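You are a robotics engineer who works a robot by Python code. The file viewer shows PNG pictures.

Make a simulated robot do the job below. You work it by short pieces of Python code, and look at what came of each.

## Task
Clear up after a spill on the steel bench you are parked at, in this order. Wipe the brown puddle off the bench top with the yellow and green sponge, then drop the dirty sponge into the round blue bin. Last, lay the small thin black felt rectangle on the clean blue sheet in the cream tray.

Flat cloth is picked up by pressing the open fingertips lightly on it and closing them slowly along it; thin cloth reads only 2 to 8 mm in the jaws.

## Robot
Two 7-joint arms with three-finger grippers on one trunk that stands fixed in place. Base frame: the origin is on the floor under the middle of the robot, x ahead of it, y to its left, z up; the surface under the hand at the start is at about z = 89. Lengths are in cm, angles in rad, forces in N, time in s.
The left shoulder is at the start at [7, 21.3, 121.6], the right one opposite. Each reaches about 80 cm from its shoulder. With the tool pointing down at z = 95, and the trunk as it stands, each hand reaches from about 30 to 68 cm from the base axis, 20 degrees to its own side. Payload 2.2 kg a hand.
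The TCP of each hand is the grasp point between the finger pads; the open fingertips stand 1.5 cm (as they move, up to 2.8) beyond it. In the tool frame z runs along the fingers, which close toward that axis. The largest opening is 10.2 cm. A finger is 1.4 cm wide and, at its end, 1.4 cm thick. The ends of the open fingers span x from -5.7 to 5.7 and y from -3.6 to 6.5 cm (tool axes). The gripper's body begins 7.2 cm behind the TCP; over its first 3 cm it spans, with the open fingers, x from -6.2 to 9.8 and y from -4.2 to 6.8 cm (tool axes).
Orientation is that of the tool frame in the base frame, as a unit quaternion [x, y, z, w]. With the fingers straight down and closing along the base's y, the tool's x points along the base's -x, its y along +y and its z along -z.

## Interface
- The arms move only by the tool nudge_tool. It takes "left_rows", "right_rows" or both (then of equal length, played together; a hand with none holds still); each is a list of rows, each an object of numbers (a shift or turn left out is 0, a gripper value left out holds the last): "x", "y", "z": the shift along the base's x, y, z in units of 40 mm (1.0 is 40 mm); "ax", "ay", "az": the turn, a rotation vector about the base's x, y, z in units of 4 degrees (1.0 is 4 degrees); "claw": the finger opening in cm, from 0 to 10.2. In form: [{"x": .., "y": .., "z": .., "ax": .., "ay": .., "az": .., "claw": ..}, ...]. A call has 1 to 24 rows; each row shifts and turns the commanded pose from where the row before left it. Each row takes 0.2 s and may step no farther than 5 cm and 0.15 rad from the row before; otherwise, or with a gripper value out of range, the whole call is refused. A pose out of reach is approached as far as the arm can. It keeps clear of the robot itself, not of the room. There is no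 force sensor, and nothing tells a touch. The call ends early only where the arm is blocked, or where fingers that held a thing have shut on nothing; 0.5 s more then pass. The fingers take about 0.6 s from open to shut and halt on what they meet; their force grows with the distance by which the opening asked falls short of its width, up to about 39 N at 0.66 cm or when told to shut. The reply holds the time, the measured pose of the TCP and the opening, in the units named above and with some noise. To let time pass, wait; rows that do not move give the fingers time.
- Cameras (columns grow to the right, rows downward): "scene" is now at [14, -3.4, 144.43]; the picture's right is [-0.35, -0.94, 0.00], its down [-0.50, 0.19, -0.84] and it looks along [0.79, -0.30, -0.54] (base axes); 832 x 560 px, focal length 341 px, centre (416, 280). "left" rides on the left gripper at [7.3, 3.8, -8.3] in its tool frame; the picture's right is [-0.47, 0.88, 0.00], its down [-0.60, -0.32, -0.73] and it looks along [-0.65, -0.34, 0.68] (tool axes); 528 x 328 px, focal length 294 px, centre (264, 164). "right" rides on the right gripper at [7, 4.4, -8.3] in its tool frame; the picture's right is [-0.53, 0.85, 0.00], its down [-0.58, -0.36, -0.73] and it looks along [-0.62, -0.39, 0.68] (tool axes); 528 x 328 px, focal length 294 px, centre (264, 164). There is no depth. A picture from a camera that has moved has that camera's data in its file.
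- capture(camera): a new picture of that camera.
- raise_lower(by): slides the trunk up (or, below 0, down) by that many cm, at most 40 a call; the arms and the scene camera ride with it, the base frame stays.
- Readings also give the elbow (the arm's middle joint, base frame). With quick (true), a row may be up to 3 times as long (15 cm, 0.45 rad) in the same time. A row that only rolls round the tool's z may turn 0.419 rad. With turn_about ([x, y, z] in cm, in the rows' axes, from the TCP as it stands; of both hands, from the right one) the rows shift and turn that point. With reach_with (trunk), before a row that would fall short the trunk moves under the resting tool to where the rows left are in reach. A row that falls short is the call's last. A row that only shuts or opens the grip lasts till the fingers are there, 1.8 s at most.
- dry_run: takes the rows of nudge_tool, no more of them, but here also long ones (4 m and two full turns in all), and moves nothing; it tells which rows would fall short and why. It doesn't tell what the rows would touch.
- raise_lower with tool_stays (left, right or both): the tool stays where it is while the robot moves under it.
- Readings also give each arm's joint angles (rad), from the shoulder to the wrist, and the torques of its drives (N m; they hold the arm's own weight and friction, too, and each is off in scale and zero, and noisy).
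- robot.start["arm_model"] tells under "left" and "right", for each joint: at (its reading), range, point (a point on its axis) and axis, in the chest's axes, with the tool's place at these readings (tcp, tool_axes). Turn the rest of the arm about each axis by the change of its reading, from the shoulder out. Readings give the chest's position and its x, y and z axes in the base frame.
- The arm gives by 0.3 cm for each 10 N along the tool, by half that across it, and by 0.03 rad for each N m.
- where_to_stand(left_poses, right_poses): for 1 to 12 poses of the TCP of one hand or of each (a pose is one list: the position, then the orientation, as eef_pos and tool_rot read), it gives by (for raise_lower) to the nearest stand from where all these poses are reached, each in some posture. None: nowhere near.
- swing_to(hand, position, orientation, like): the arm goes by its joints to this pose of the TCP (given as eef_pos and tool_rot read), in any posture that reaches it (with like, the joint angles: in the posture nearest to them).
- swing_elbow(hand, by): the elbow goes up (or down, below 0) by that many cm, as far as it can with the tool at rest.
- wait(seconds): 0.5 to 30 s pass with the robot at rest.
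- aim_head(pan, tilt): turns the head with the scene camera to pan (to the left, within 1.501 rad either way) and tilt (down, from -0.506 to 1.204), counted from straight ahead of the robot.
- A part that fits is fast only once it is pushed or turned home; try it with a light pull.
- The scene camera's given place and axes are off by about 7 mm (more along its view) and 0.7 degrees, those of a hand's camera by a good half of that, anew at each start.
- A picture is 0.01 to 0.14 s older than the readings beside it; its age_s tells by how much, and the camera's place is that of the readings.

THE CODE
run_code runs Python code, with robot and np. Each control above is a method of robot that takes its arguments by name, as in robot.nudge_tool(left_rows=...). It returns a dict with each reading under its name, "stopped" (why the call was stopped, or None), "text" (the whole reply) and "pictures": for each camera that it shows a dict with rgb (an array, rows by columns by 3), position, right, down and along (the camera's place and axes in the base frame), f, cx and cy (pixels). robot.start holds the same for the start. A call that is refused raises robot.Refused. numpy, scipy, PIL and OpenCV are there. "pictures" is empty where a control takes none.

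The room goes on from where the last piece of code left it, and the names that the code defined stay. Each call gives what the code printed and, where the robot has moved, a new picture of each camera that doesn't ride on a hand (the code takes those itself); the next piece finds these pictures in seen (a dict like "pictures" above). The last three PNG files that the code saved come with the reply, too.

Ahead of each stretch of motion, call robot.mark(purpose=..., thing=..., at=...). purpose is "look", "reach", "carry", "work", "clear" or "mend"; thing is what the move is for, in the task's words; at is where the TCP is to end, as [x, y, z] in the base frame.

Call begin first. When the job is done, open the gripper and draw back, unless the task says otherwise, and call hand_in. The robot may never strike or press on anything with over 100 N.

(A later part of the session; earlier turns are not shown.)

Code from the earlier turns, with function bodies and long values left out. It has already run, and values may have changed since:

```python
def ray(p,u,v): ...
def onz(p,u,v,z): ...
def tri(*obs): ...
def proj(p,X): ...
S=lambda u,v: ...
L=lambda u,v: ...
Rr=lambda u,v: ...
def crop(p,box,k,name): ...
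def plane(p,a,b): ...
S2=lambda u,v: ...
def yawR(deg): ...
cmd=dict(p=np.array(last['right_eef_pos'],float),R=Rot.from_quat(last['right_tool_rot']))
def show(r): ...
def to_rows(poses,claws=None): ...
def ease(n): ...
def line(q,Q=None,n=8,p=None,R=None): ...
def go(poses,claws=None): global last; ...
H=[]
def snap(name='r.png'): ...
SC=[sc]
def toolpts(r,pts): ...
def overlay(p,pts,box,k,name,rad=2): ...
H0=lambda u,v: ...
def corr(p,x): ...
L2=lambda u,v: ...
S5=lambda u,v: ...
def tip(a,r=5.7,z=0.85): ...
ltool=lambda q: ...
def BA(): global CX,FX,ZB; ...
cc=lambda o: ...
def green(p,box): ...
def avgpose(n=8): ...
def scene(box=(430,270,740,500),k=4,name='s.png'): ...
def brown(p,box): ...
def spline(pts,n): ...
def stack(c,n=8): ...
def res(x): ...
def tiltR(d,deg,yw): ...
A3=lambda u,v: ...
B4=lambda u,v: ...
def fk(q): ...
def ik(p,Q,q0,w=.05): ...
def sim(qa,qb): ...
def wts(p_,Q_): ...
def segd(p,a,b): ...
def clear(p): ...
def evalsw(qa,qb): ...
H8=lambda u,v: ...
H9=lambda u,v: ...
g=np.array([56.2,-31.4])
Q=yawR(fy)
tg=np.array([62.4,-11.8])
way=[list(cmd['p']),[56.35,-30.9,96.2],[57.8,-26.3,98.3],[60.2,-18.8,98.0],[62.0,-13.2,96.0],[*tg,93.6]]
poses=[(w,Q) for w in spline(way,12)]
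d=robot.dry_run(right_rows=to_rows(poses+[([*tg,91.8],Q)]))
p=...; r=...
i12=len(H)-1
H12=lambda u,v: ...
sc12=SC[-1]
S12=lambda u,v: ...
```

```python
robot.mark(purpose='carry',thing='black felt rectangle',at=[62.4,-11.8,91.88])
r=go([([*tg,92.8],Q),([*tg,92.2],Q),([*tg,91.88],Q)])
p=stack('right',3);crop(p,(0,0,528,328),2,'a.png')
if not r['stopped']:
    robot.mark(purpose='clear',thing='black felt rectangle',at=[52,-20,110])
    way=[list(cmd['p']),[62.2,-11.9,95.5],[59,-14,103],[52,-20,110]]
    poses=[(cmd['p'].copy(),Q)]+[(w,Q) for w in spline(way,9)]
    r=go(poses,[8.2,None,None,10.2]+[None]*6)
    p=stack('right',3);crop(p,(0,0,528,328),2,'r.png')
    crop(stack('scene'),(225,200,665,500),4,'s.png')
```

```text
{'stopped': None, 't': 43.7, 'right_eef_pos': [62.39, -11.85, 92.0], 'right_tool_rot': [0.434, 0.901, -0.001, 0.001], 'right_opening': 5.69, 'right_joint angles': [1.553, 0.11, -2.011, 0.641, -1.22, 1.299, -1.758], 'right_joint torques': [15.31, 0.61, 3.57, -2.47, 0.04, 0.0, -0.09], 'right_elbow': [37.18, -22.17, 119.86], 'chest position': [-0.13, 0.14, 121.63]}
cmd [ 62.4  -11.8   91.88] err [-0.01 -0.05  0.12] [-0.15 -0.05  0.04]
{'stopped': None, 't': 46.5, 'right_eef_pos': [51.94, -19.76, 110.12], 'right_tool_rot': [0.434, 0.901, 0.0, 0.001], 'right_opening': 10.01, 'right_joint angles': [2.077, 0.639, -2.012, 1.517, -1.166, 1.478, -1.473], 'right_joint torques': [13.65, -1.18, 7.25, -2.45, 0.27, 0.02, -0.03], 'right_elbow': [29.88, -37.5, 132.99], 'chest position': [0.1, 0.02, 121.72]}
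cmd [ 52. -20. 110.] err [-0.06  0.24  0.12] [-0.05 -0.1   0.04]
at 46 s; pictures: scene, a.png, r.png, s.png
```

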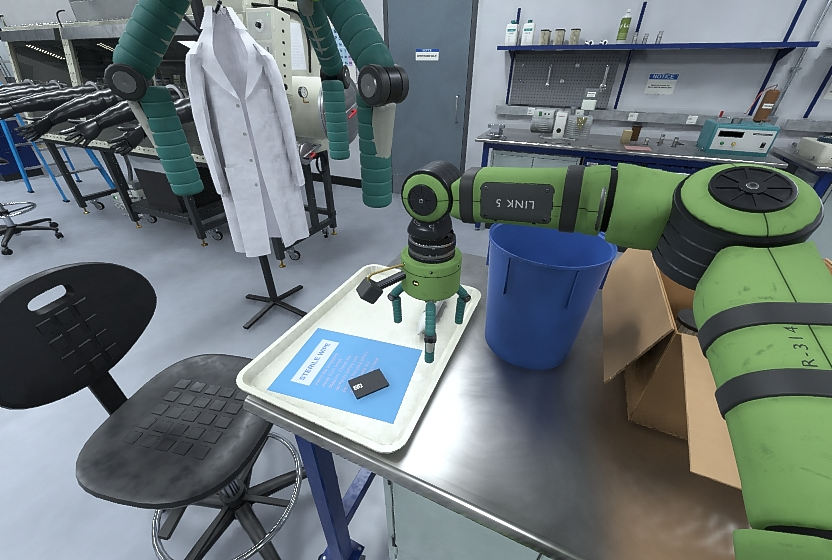

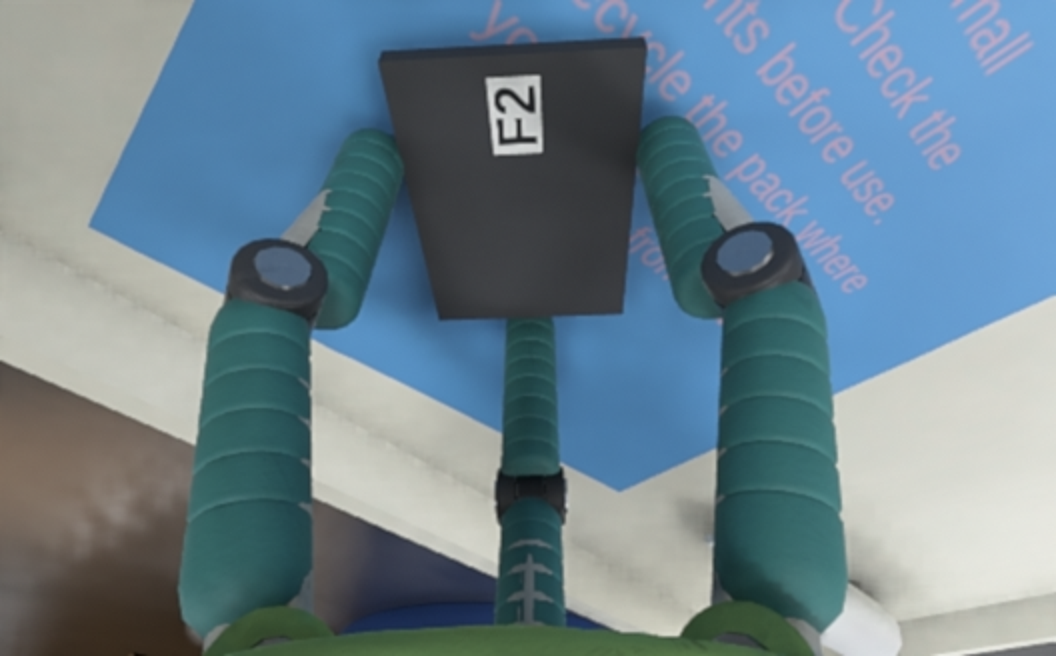

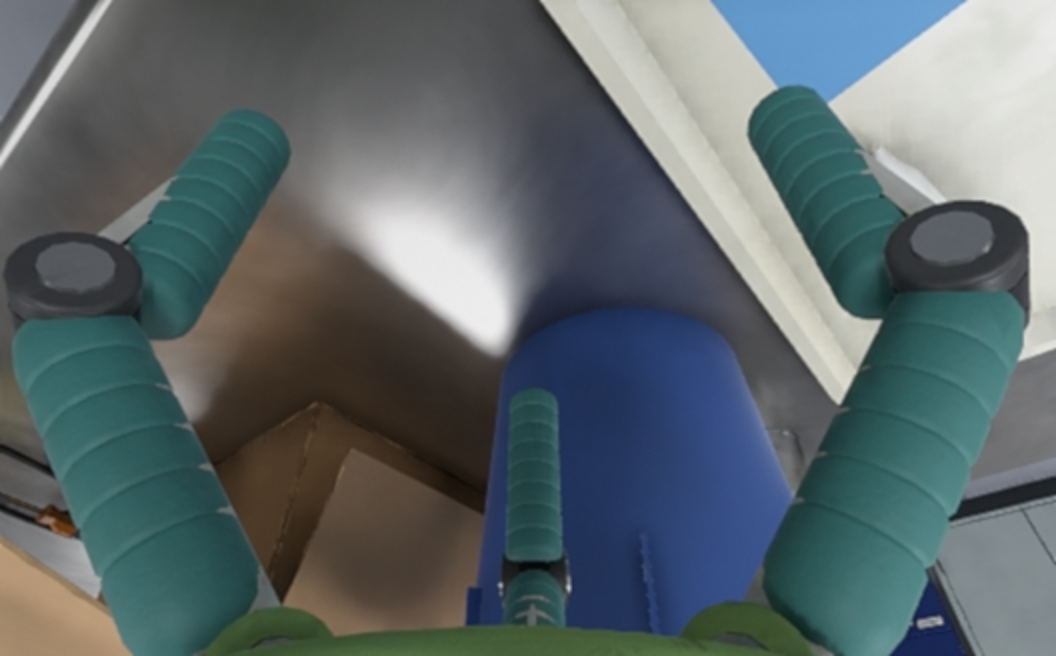

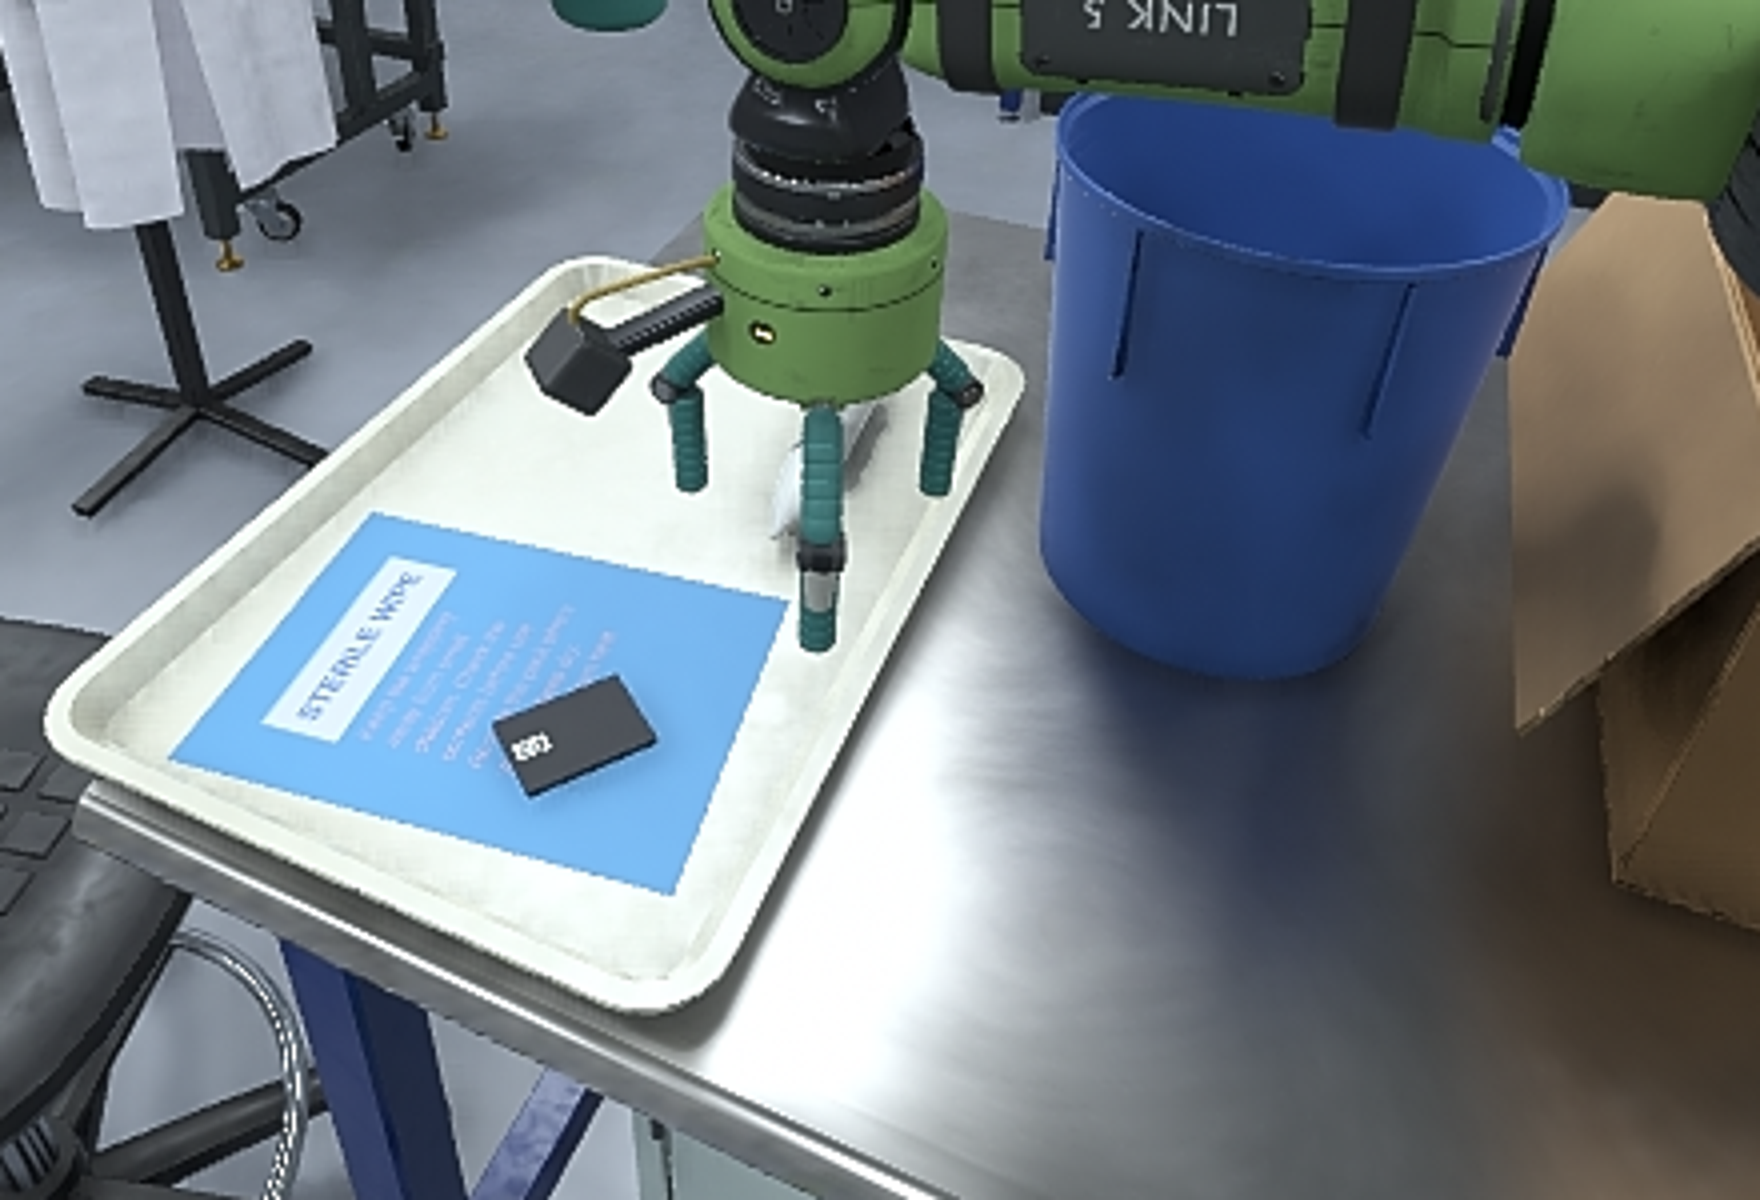

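Request:
hand_in()

```text
Handed in.
```

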